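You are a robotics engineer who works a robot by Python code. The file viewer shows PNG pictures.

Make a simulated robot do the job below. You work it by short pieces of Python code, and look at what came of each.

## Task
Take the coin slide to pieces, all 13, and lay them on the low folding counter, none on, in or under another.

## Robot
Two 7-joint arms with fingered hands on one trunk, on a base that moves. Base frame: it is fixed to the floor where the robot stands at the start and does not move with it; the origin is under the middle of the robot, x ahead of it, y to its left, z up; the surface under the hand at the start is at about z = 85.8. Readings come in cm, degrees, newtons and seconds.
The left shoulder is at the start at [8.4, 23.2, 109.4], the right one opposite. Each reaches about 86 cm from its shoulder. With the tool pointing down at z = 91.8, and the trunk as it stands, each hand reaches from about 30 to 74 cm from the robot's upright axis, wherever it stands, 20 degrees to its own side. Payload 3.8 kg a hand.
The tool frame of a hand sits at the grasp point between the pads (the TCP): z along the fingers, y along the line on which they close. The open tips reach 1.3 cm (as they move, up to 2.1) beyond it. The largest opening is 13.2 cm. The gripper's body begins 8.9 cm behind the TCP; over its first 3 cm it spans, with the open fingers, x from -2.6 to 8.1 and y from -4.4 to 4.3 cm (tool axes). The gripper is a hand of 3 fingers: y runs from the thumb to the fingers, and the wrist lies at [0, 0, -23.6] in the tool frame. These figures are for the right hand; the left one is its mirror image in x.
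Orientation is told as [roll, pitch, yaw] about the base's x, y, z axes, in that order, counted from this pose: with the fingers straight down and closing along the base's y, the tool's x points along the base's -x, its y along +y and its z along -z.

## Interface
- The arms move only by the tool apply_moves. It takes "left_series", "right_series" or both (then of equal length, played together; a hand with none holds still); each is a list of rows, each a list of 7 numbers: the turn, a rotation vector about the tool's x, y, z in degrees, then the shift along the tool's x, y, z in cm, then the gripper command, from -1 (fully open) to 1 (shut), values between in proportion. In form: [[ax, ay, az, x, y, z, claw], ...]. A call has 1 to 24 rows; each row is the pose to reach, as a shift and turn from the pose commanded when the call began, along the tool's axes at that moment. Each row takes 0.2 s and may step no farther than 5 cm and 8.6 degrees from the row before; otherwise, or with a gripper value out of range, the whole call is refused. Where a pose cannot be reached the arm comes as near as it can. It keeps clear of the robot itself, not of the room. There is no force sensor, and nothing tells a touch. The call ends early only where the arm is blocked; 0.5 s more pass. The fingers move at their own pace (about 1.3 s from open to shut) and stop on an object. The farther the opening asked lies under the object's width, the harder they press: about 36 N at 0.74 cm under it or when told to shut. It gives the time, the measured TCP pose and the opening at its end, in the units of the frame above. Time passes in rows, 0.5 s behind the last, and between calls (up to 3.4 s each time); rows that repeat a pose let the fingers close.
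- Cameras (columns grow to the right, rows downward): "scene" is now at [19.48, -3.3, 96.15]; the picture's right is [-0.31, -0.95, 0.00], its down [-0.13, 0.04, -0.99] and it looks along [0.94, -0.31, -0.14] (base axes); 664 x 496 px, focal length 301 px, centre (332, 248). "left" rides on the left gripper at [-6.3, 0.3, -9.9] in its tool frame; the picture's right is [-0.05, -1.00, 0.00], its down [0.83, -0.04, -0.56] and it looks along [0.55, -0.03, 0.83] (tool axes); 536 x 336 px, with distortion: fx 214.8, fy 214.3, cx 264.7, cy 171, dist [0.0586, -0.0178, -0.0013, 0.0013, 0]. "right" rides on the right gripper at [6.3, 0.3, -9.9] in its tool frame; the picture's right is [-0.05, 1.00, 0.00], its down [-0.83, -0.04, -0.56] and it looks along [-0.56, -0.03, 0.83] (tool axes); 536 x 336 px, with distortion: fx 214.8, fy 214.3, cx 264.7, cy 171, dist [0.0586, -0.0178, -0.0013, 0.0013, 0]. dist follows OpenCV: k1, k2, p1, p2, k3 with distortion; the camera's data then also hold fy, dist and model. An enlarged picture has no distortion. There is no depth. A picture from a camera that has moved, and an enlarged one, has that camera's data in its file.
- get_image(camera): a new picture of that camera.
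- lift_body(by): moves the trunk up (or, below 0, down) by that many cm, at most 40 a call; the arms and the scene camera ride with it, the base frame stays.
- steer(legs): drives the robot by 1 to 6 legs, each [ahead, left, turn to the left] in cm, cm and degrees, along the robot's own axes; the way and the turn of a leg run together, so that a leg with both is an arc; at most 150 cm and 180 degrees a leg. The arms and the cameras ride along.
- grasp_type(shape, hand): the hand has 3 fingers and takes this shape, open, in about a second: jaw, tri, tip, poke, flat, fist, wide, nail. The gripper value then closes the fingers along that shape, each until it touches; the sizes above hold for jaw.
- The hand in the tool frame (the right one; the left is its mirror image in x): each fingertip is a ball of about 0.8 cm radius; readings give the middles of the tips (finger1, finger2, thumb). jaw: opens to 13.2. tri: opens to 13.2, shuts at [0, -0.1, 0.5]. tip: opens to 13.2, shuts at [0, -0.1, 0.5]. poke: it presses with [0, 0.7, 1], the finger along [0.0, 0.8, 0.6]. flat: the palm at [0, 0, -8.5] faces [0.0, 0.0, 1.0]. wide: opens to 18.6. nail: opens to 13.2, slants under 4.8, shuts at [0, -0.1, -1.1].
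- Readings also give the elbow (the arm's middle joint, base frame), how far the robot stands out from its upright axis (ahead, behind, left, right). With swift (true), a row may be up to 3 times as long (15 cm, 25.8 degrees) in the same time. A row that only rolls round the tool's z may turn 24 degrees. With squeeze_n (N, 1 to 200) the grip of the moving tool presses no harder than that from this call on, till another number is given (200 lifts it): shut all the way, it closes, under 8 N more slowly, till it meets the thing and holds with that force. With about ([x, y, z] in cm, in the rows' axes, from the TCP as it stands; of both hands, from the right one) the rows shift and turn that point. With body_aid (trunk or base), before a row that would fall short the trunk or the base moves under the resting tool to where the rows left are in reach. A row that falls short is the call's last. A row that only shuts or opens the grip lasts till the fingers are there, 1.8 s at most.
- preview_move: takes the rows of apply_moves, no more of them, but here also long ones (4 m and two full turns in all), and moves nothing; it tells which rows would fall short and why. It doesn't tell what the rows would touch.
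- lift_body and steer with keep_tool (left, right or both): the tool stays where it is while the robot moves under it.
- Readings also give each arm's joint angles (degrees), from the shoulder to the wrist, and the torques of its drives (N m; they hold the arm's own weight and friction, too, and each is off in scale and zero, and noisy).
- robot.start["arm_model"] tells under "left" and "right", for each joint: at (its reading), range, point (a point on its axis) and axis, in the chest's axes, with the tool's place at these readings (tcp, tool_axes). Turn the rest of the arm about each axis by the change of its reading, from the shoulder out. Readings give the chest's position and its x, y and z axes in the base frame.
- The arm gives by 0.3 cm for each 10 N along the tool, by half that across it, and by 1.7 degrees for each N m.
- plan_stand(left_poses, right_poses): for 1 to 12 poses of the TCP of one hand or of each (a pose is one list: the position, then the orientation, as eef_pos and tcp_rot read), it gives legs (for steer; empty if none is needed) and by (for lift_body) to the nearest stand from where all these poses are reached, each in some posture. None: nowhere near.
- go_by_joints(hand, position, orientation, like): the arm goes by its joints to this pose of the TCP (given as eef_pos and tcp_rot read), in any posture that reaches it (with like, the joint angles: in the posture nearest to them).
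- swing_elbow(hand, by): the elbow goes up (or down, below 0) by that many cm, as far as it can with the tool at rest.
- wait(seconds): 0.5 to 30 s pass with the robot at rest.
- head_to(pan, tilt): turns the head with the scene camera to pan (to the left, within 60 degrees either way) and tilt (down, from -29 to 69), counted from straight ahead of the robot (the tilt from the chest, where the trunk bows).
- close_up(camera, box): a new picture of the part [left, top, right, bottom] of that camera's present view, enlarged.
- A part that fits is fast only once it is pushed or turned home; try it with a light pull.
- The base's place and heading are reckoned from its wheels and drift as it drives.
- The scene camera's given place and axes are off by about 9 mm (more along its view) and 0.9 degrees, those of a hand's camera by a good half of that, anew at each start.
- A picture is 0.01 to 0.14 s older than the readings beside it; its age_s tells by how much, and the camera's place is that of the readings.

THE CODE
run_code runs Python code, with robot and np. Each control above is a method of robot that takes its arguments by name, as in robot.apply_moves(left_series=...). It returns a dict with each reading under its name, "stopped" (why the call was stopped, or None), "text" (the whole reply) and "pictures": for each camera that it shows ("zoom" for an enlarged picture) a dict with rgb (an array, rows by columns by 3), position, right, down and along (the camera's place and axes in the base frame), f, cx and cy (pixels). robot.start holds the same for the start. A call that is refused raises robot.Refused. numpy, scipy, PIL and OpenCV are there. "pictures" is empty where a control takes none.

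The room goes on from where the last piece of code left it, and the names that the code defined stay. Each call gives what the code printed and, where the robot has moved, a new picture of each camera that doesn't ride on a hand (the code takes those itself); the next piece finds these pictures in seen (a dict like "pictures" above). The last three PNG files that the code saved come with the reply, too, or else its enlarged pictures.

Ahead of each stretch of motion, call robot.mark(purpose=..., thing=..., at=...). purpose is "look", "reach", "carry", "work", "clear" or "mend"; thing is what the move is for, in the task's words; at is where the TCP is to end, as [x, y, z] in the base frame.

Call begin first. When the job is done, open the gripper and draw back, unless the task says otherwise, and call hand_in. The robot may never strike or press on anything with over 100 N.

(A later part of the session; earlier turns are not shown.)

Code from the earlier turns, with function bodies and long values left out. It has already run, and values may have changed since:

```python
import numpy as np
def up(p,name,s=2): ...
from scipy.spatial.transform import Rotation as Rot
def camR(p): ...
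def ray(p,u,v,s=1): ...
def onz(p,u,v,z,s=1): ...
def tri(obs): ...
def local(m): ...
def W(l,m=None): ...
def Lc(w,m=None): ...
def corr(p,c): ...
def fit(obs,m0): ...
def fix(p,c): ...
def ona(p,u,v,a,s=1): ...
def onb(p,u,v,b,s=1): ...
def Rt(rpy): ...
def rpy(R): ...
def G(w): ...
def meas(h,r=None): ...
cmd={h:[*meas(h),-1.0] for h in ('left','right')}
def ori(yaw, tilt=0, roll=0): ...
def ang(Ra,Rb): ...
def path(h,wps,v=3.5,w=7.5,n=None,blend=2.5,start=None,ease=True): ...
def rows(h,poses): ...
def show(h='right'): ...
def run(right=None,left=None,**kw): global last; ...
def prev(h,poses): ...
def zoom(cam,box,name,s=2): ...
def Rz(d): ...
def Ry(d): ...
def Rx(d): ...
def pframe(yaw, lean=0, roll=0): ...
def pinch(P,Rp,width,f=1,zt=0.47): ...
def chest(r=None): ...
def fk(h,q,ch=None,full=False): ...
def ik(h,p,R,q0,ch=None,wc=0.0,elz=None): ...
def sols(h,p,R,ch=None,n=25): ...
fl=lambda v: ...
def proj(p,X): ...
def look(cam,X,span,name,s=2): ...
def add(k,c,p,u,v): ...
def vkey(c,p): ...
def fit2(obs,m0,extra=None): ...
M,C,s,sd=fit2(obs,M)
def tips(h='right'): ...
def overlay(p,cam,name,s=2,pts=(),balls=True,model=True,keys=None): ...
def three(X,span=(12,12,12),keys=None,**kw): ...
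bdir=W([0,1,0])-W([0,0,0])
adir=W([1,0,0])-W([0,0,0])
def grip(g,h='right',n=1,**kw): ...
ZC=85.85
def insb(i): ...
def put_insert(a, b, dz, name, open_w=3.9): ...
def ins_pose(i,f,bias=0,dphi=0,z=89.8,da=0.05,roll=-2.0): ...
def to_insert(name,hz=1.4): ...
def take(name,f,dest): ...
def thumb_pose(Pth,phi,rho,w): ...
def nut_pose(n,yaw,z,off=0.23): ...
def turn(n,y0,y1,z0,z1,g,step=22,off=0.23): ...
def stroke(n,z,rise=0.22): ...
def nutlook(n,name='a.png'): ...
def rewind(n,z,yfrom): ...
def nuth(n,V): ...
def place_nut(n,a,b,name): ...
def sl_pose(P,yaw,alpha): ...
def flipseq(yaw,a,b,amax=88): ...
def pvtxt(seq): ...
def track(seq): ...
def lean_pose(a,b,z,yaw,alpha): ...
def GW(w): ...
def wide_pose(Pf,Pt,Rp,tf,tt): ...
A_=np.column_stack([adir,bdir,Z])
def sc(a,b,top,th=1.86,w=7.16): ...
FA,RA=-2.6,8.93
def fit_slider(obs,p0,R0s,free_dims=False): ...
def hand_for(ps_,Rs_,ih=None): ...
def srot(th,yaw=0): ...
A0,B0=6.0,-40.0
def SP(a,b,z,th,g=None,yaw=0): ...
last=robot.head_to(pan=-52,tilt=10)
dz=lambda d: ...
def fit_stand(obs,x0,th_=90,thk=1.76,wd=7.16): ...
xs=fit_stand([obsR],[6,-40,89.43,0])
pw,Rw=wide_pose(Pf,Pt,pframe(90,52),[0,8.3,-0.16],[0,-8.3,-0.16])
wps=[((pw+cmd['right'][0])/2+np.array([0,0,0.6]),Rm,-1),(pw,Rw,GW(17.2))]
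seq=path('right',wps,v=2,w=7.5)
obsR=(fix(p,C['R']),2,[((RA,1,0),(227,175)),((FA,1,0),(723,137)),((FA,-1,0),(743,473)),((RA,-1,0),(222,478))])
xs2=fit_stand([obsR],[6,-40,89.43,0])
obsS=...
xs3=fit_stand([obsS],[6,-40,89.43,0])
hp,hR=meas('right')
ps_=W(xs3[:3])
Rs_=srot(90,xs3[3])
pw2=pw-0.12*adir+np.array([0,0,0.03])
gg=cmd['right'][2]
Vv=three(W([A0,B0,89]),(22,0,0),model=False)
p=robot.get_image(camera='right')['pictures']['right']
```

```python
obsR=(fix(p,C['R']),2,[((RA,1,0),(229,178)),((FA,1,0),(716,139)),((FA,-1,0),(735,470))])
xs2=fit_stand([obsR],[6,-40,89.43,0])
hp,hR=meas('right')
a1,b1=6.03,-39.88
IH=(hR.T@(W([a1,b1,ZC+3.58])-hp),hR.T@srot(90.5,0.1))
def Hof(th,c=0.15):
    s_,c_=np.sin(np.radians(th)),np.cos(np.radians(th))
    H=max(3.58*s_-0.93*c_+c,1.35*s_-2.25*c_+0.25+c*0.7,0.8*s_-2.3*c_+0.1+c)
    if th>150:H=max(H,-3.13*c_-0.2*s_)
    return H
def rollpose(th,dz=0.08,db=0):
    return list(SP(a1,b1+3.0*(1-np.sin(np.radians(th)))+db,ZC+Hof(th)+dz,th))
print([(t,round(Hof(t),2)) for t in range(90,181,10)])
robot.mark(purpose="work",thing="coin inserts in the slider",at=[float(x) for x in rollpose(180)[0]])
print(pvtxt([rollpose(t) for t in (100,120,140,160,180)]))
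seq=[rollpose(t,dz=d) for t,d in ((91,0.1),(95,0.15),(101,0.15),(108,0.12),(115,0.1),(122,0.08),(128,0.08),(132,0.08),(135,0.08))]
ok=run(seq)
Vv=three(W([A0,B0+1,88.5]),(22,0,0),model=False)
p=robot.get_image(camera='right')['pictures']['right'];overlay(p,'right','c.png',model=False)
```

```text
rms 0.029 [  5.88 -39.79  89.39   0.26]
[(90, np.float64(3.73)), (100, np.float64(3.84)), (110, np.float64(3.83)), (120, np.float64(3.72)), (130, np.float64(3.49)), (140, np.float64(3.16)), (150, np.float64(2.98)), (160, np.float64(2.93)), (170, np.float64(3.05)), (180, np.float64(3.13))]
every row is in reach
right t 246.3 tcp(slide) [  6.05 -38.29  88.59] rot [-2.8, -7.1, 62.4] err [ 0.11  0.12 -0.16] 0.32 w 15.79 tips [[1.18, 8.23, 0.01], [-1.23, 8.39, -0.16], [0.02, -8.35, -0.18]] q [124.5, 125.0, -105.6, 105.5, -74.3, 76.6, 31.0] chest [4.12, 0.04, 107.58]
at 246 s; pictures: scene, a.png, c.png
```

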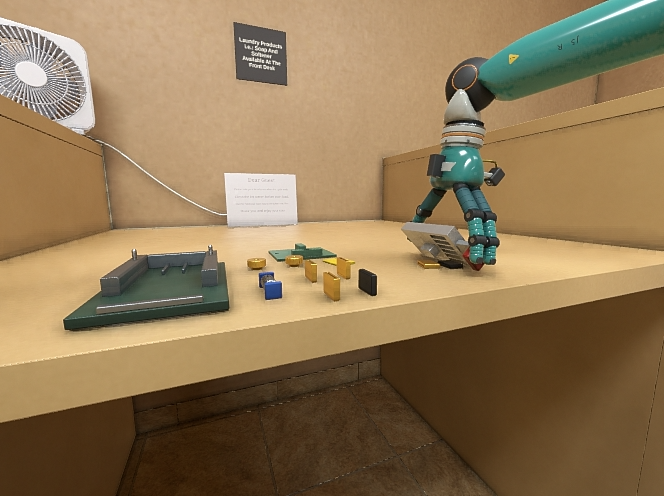

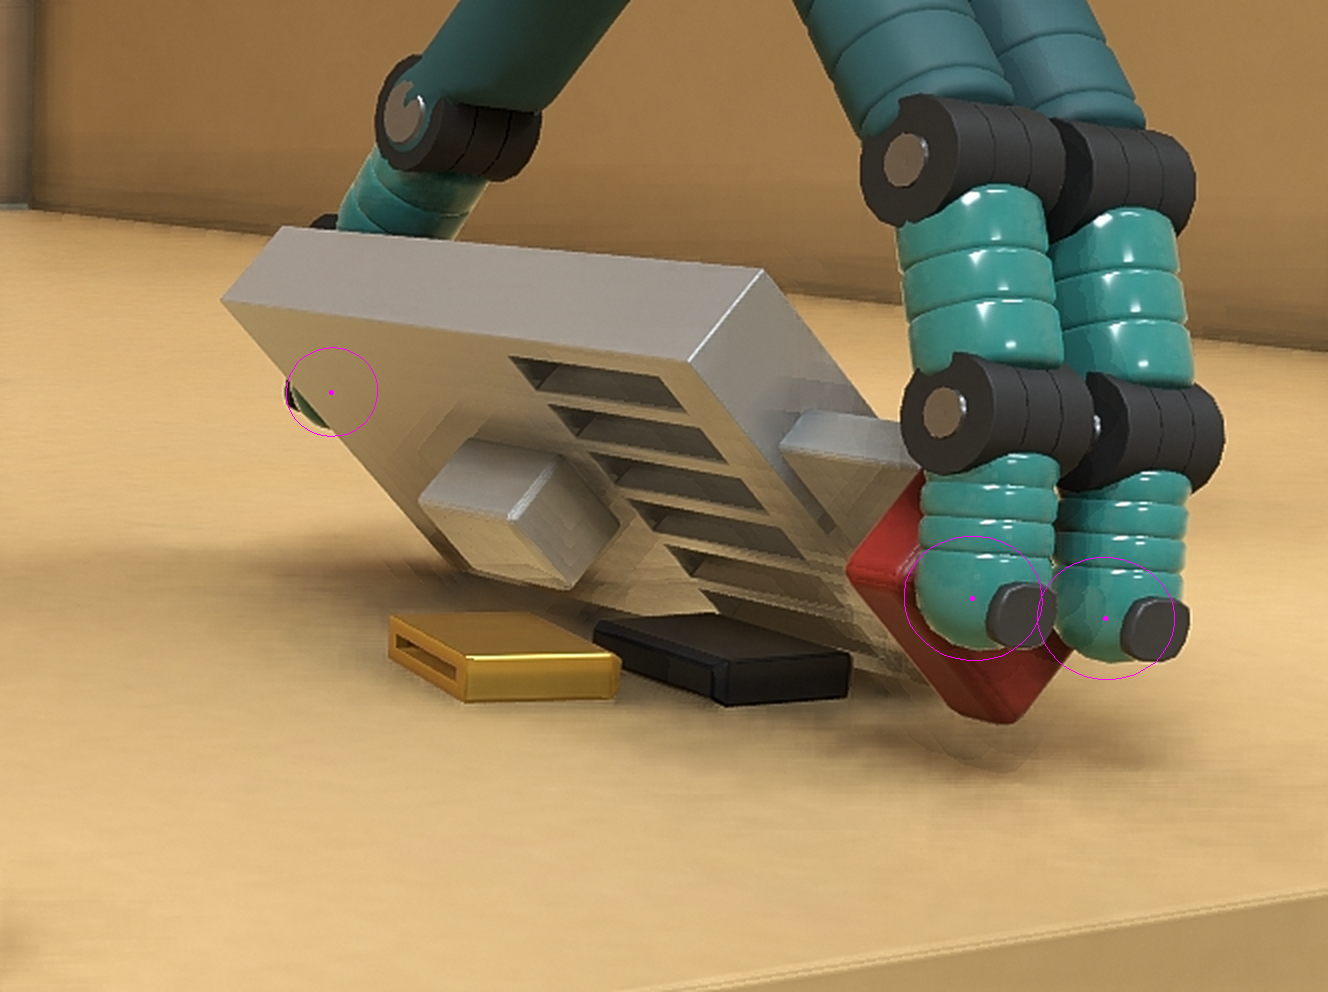

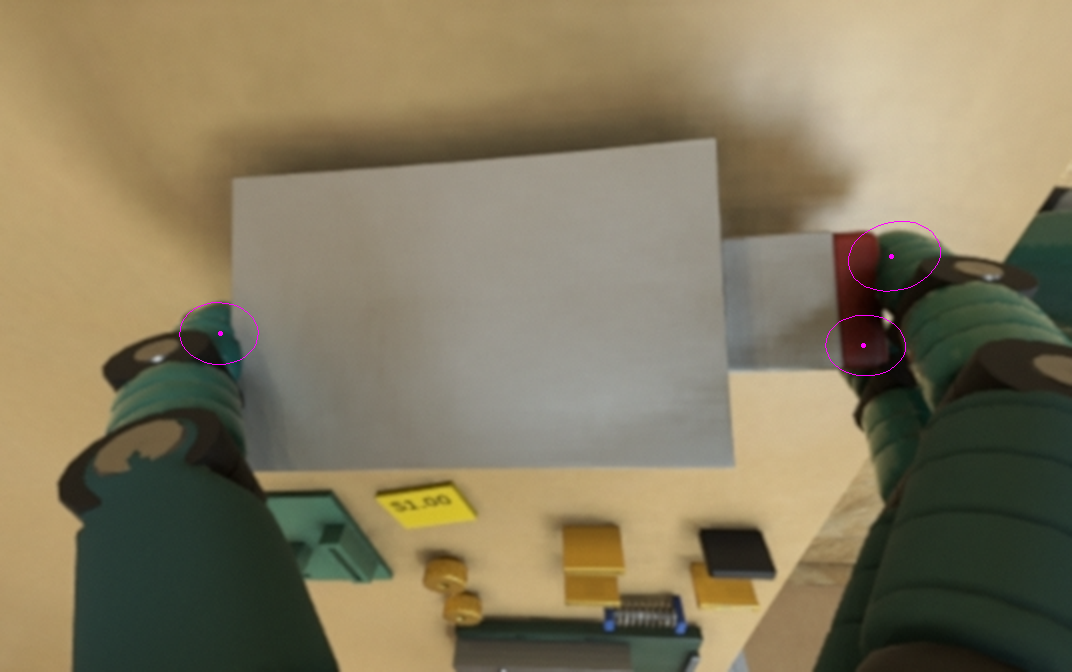

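```python
B2=-50.0
wps=[SP(a1,-41.0,ZC+4.6,139),SP(a1,-47.5,ZC+4.4,168),SP(a1,B2,ZC+3.5,180),SP(a1,B2,ZC+2.95,180)]
print(pvtxt([list(w) for w in wps]))
robot.mark(purpose="carry",thing="slider",at=[float(x) for x in wps[-1][0]-np.array([0,0,0.45])])
ok=run(path('right',wps,v=2.0,w=6.5,blend=2))
print(last['right_joint torques'])
Vv=three(W([A0,B2+3,87.5]),(26,0,0),model=False)
p=robot.get_image(camera='right')['pictures']['right'];overlay(p,'right','c.png',model=False)
```

```text
every row is in reach
right t 248.8 tcp(slide) [  5.96 -50.05  87.98] rot [-4.4, 37.7, 62.1] err [-0.07 -0.05 -0.06] 0.15 w 15.85 tips [[1.25, 8.13, 0.03], [-1.15, 8.26, -0.12], [0.02, -8.43, -0.23]] q [113.8, 117.2, -104.3, 111.0, -110.1, 94.0, 45.3] chest [4.12, 0.02, 107.56]
[6.29, 1.41, 9.66, -1.17, -1.27, 0.89, 0.17]
at 249 s; pictures: scene, a.png, c.png
```

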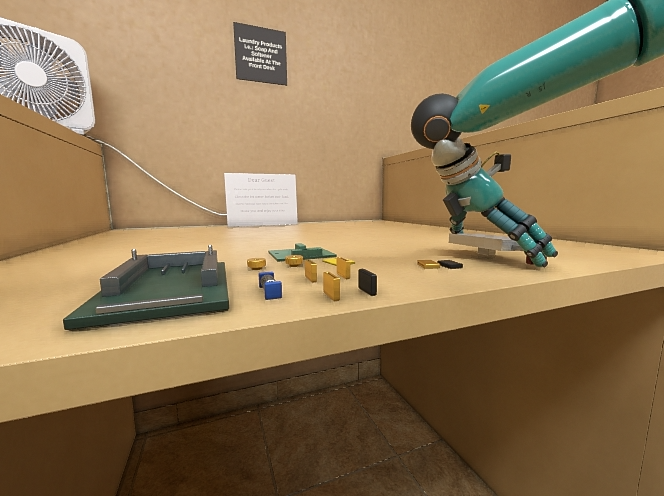

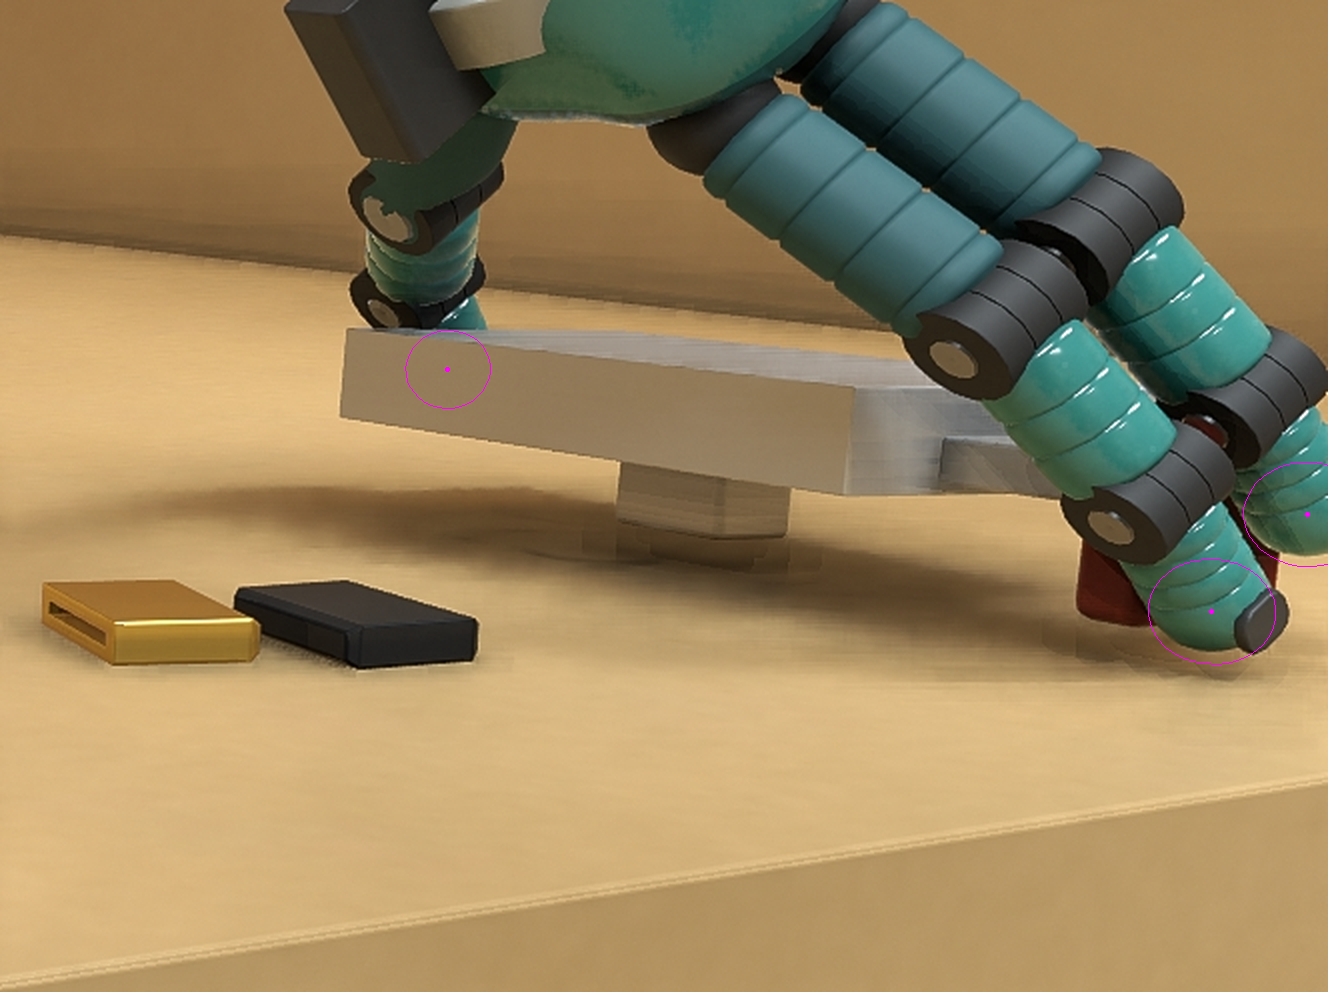

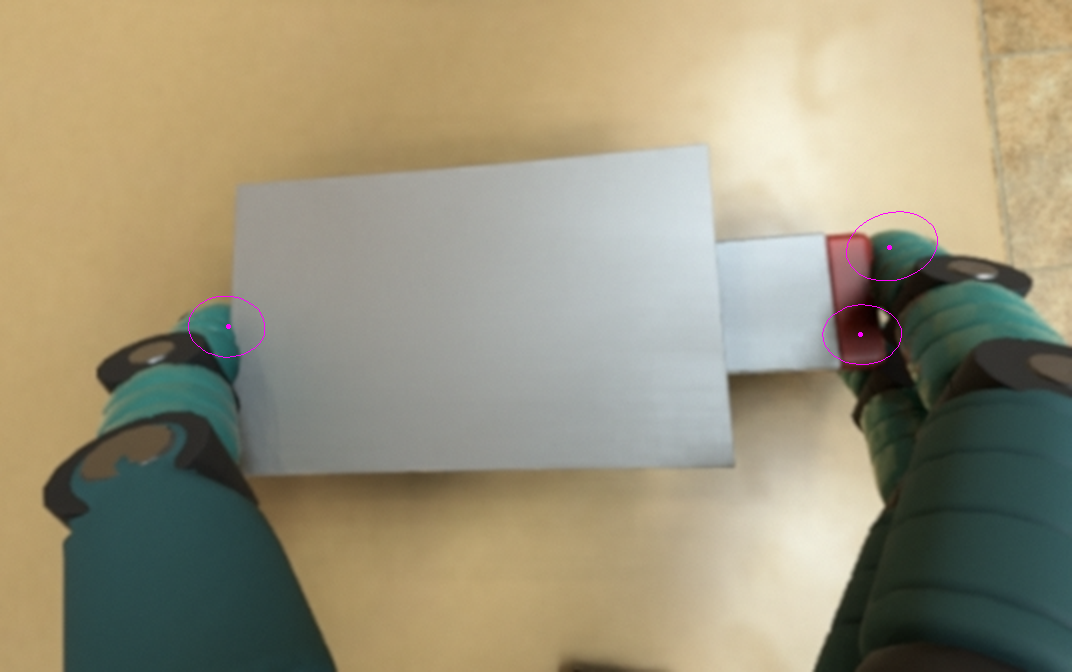

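```python
obsR=(fix(p,C['R']),2,[((RA,1,0),(238,184)),((FA,1,0),(708,145)),((FA,-1,0),(734,466)),((RA,-1,0),(243,475))])
obsS=(fix(Vv['scene'],C['S']),2,[((RA,-1,0),(346,328)),((RA,-1,1),(341,417)),((FA,-1,0),(854,388)),((FA,-1,1),(845,494))])
hp,hR=meas('right');p_pred,R_pred=hp+hR@IH[0],hR@IH[1]
print('pred',Lc(p_pred),np.degrees(Rot.from_matrix(A_.T@R_pred@srot(180).T@A_).as_rotvec()))
for ob in ([obsR],[obsR,obsS]):
    ps,Rs=fit_slider(ob,p_pred,R_pred,True)
    print(Lc(ps),np.degrees(Rot.from_matrix(A_.T@Rs@srot(180).T@A_).as_rotvec()),'knob',Lc(ps+Rs@np.array([2,0,2.39])),'handle',Lc(ps+Rs@np.array([-7.1,0,2.5])))
print([Lc(t) for t in tips()])
S_=obsS[0]
for nm,uvs in dict(brass=[(43,612),(108,664),(253,660)],black=[(236,610),(356,669),(474,660)]).items():
    print(nm,[Lc(onz(S_,*uv,ZC+0.08,2)) for uv in uvs])
```

```text
pred [  5.99 -50.08  88.74] [-0.08  0.12  0.05]
rms 0.038 max 0.07 dims [-0.    0.11]
[  6.04 -49.83  88.32] [-0.72  0.16  0.33] knob [  8.03 -49.85  85.93] handle [ -1.07 -49.91  85.84]
rms 0.143 max 0.36 dims [-0.29 -0.14]
[  5.98 -49.87  88.94] [2.34 1.05 0.36] knob [  7.94 -49.76  86.52] handle [ -1.16 -49.82  86.57]
[array([ -2.2 , -51.08,  88.23]), array([ -2.25, -49.09,  86.87]), array([ 14.36, -49.9 ,  88.69])]
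brass [array([  8.22, -35.61,  85.93]), array([  4.54, -34.13,  85.93]), array([  3.91, -36.39,  85.93])]
black [array([  7.11, -38.71,  85.93]), array([  2.8 , -37.42,  85.93]), array([  2.6 , -39.55,  85.93])]
at 249 s; pictures: none, as the robot has not moved
```

```python
for nm,uv,a_ in [('rear top',(341,417),13.55),('rear bot',(346,328),13.55),('front top',(845,494),2.02),('front bot',(854,388),2.02),('knob rear',(618,520),9.1),('knob front',(718,537),6.85),('knob front r',(788,535),6.85),('handle',(1082,620),-0.55),('finger bottom',(1205,650),-2.2)]:
    print(nm,ona(S_,*uv,a_,2))
for nm,uv in [('rear top',(341,417)),('front top',(845,494))]: print(nm,onb(S_,*uv,-46.3,2))
def sizefit(ob):
    hp,hR=meas('right');return fit_slider(ob,p_pred,R_pred,False)
ps,Rs=sizefit([obsR]);print(Lc(ps),np.degrees(Rot.from_matrix(A_.T@Rs@srot(180).T@A_).as_rotvec()))
Vk=look('scene',W([3,-49.5,86.5]),15,'a.png')
```

```text
rear top [ 13.55 -46.5   87.99]
rear bot [ 13.55 -46.5   89.77]
front top [  2.02 -46.46  88.2 ]
front bot [  2.02 -46.47  89.93]
knob rear [  9.1  -49.18  86.44]
knob front [  6.85 -49.21  86.49]
knob front r [  6.85 -50.91  86.41]
handle [ -0.55 -48.65  86.44]
finger bottom [ -2.2  -49.11  86.26]
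rear top [ 13.33 -46.3   88.03]
front top [  1.89 -46.3   88.23]
rms 0.051 max 0.1 dims [0. 0.]
[  6.04 -49.82  88.39] [-0.9   0.5   0.28]
at 249 s; pictures: a.png
```

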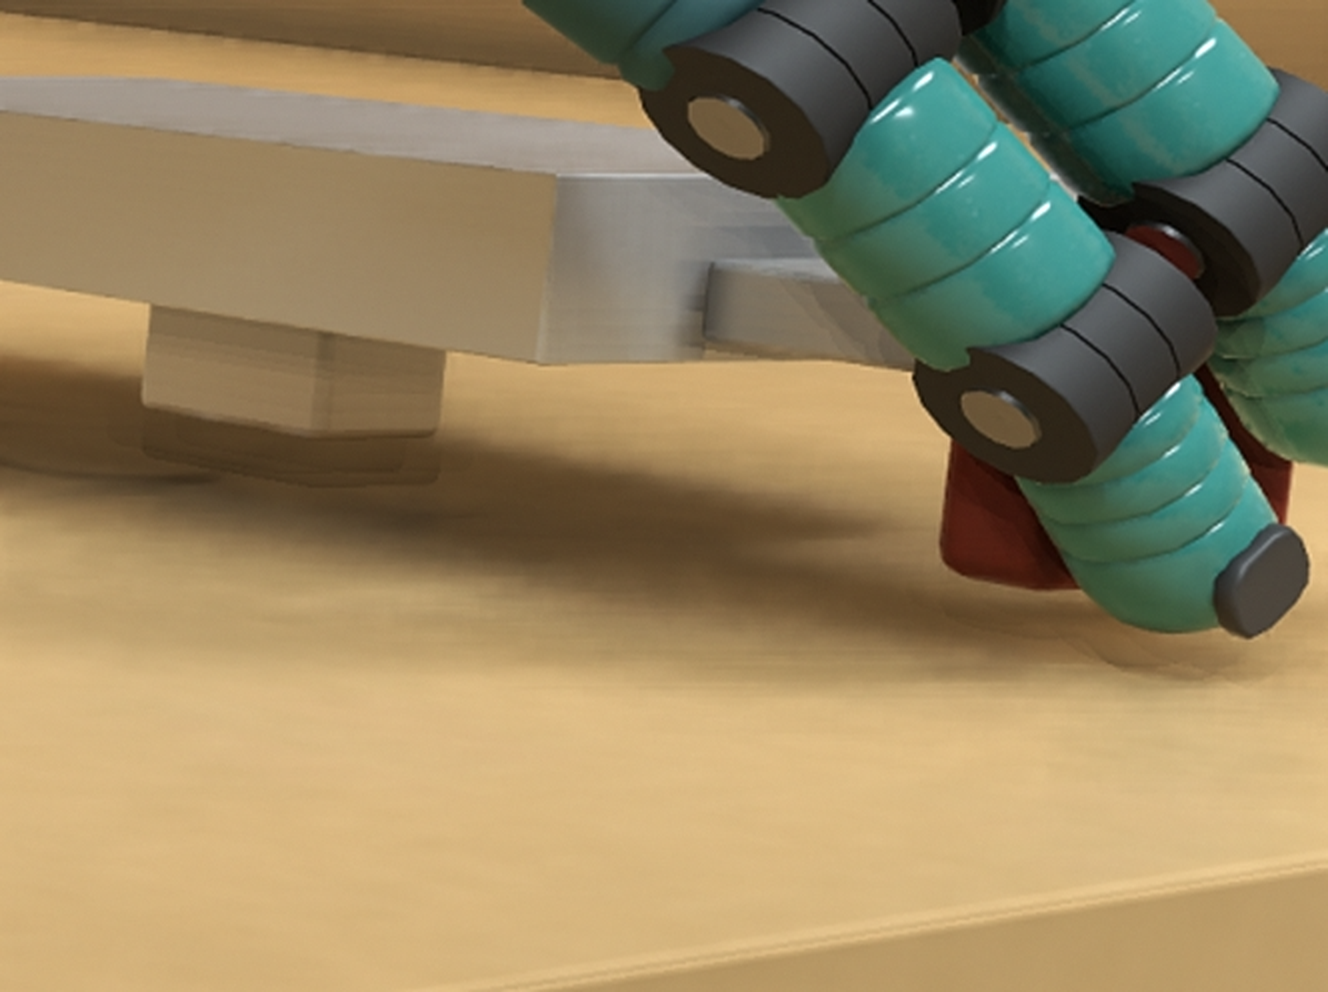

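```python
p0,R0_,_=cmd['right']
piv=W([-2.2,-50,87.5])
def pit(d,dz,g):
    Rr=Rot.from_rotvec(np.radians(d)*bdir).as_matrix();return [piv+Rr@(p0-piv)+np.array([0,0,dz]),Rr@R0_,g]
print(Lc(pit(1.4,0,gg)[0])-Lc(p0))
ok=run([pit(0.8,-0.04,gg),pit(1.4,-0.07,gg),pit(1.5,-0.08,gg)]+[pit(1.5,-0.08,GW(w)) for w in (14.6,15.2,15.6,16.0,16.6,17.6)])
Vk=look('scene',W([4,-48,87]),24,'a.png')
p=robot.get_image(camera='right')['pictures']['right'];overlay(p,'right','c.png',model=False)
```

```text
[ 0.01  0.   -0.2 ]
right t 251.3 tcp(slide) [  6.   -49.88  87.69] rot [-2.7, 37.7, 63.1] err [ 0.03  0.09 -0.05] 0.04 w 17.66 tips [[1.28, 9.59, -0.94], [-1.26, 9.57, -0.93], [-0.01, -9.62, -1.06]] q [113.4, 116.4, -104.4, 109.8, -109.3, 94.1, 44.5] chest [4.11, 0.05, 107.57]
at 251 s; pictures: scene, a.png, c.png
```

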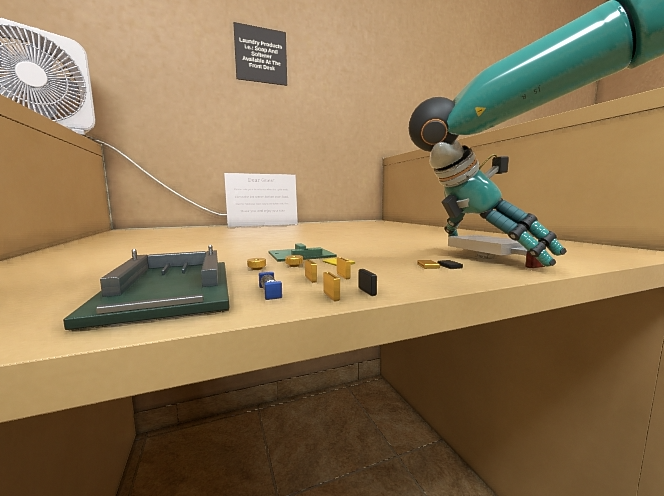

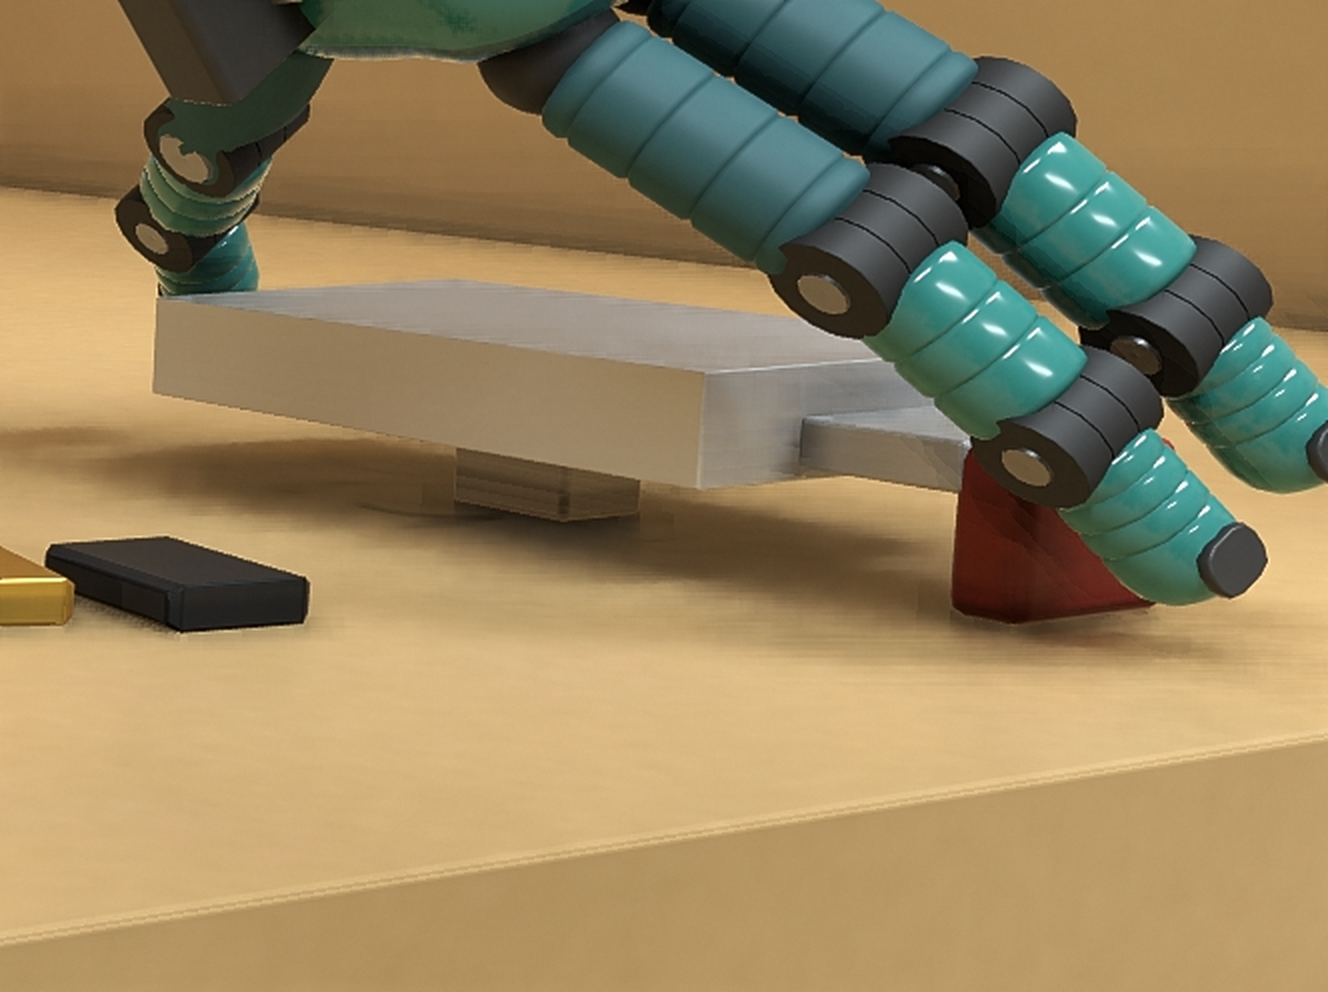

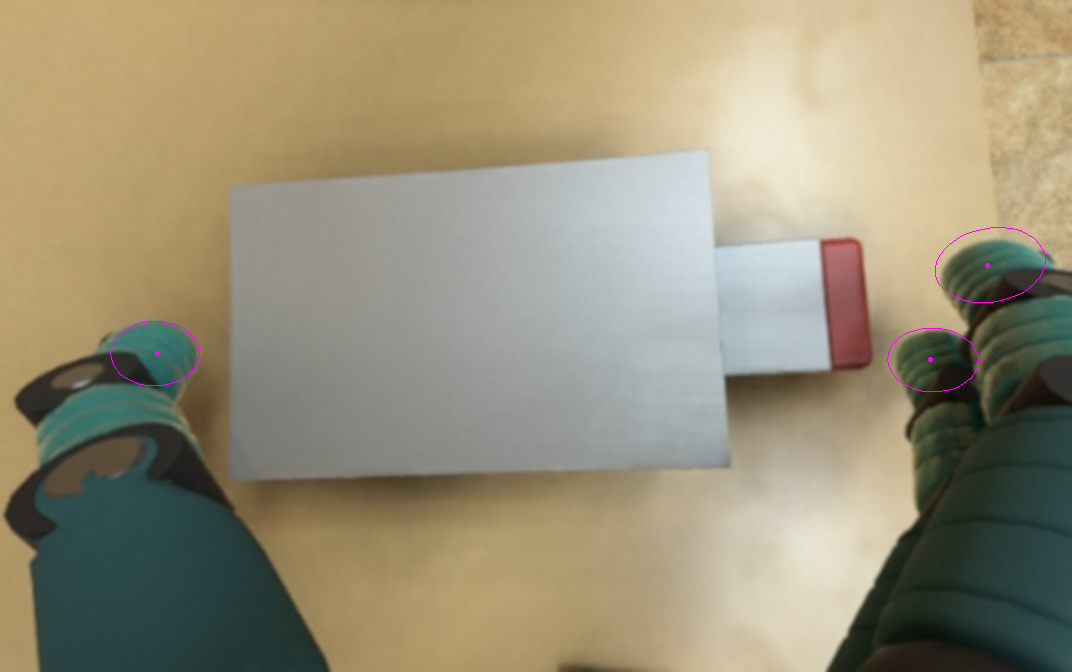

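```python
p0,R0_,_=cmd['right']
end=W([2,-40,104])
robot.mark(purpose="clear",thing="slider",at=[float(x) for x in end])
ok=run(path('right',[(p0+np.array([0,0,5.0])+1.5*bdir,R0_,-1),(end,pframe(90,0),-1)],v=3,w=6.5))
p=robot.get_image(camera='right')['pictures']['right'];up(p,'a.png',2)
Vr=look('right',W([5,-37,86.3]),12,'b.png')
Vs=zoom('scene',[40,205,570,345],'c.png',2)
```

```text
right t 254.0 tcp(slide) [  2.07 -39.82 103.99] rot [-0.2, -0.1, 64.6] err [ 0.14  0.13 -0.01] 0.23 w 18.47 tips [[1.27, 10.09, -1.18], [-1.24, 10.1, -1.18], [0.01, -10.04, -1.46]] q [128.6, 124.7, -79.9, 102.5, -72.5, 110.8, 34.2] chest [4.14, -0.11, 107.22]
at 254 s; pictures: scene, a.png, b.png, c.png
```

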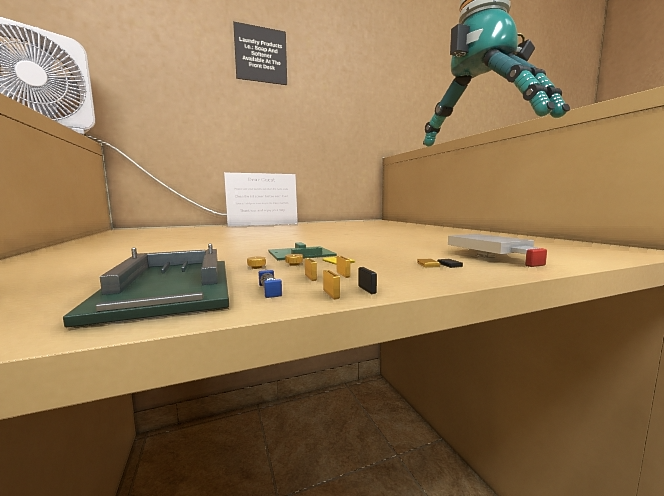

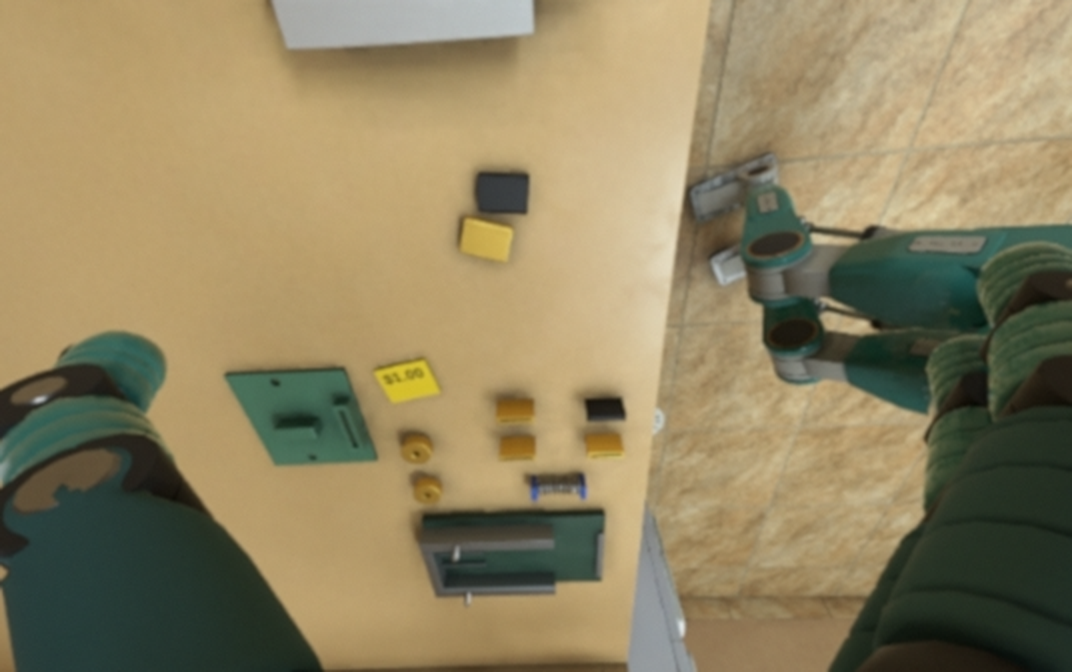

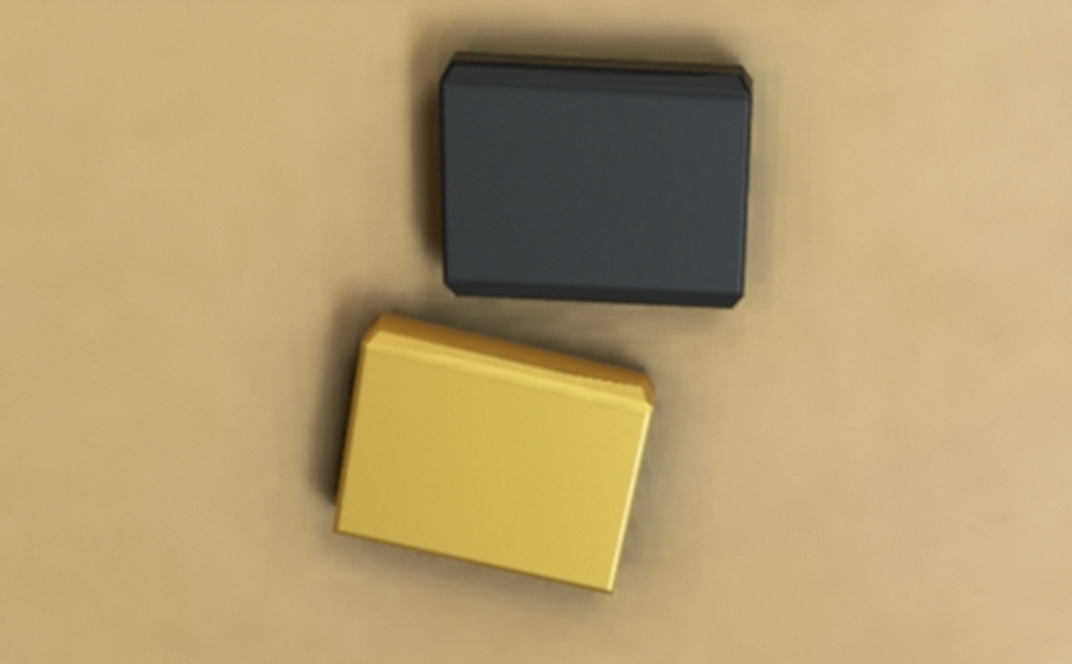

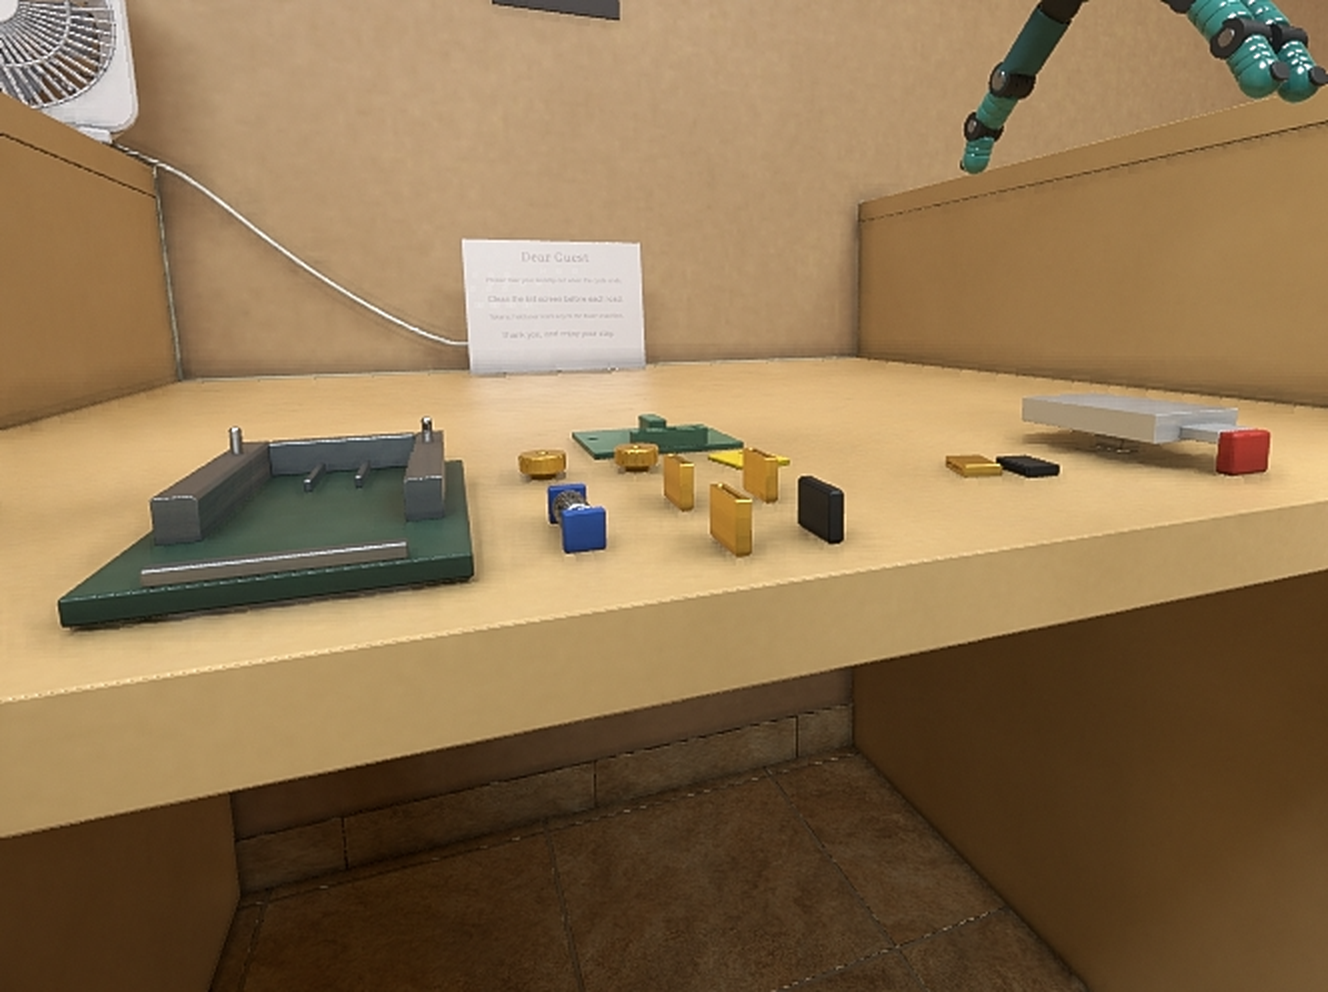

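Request:
hand_in()

```text
Handed in.
```

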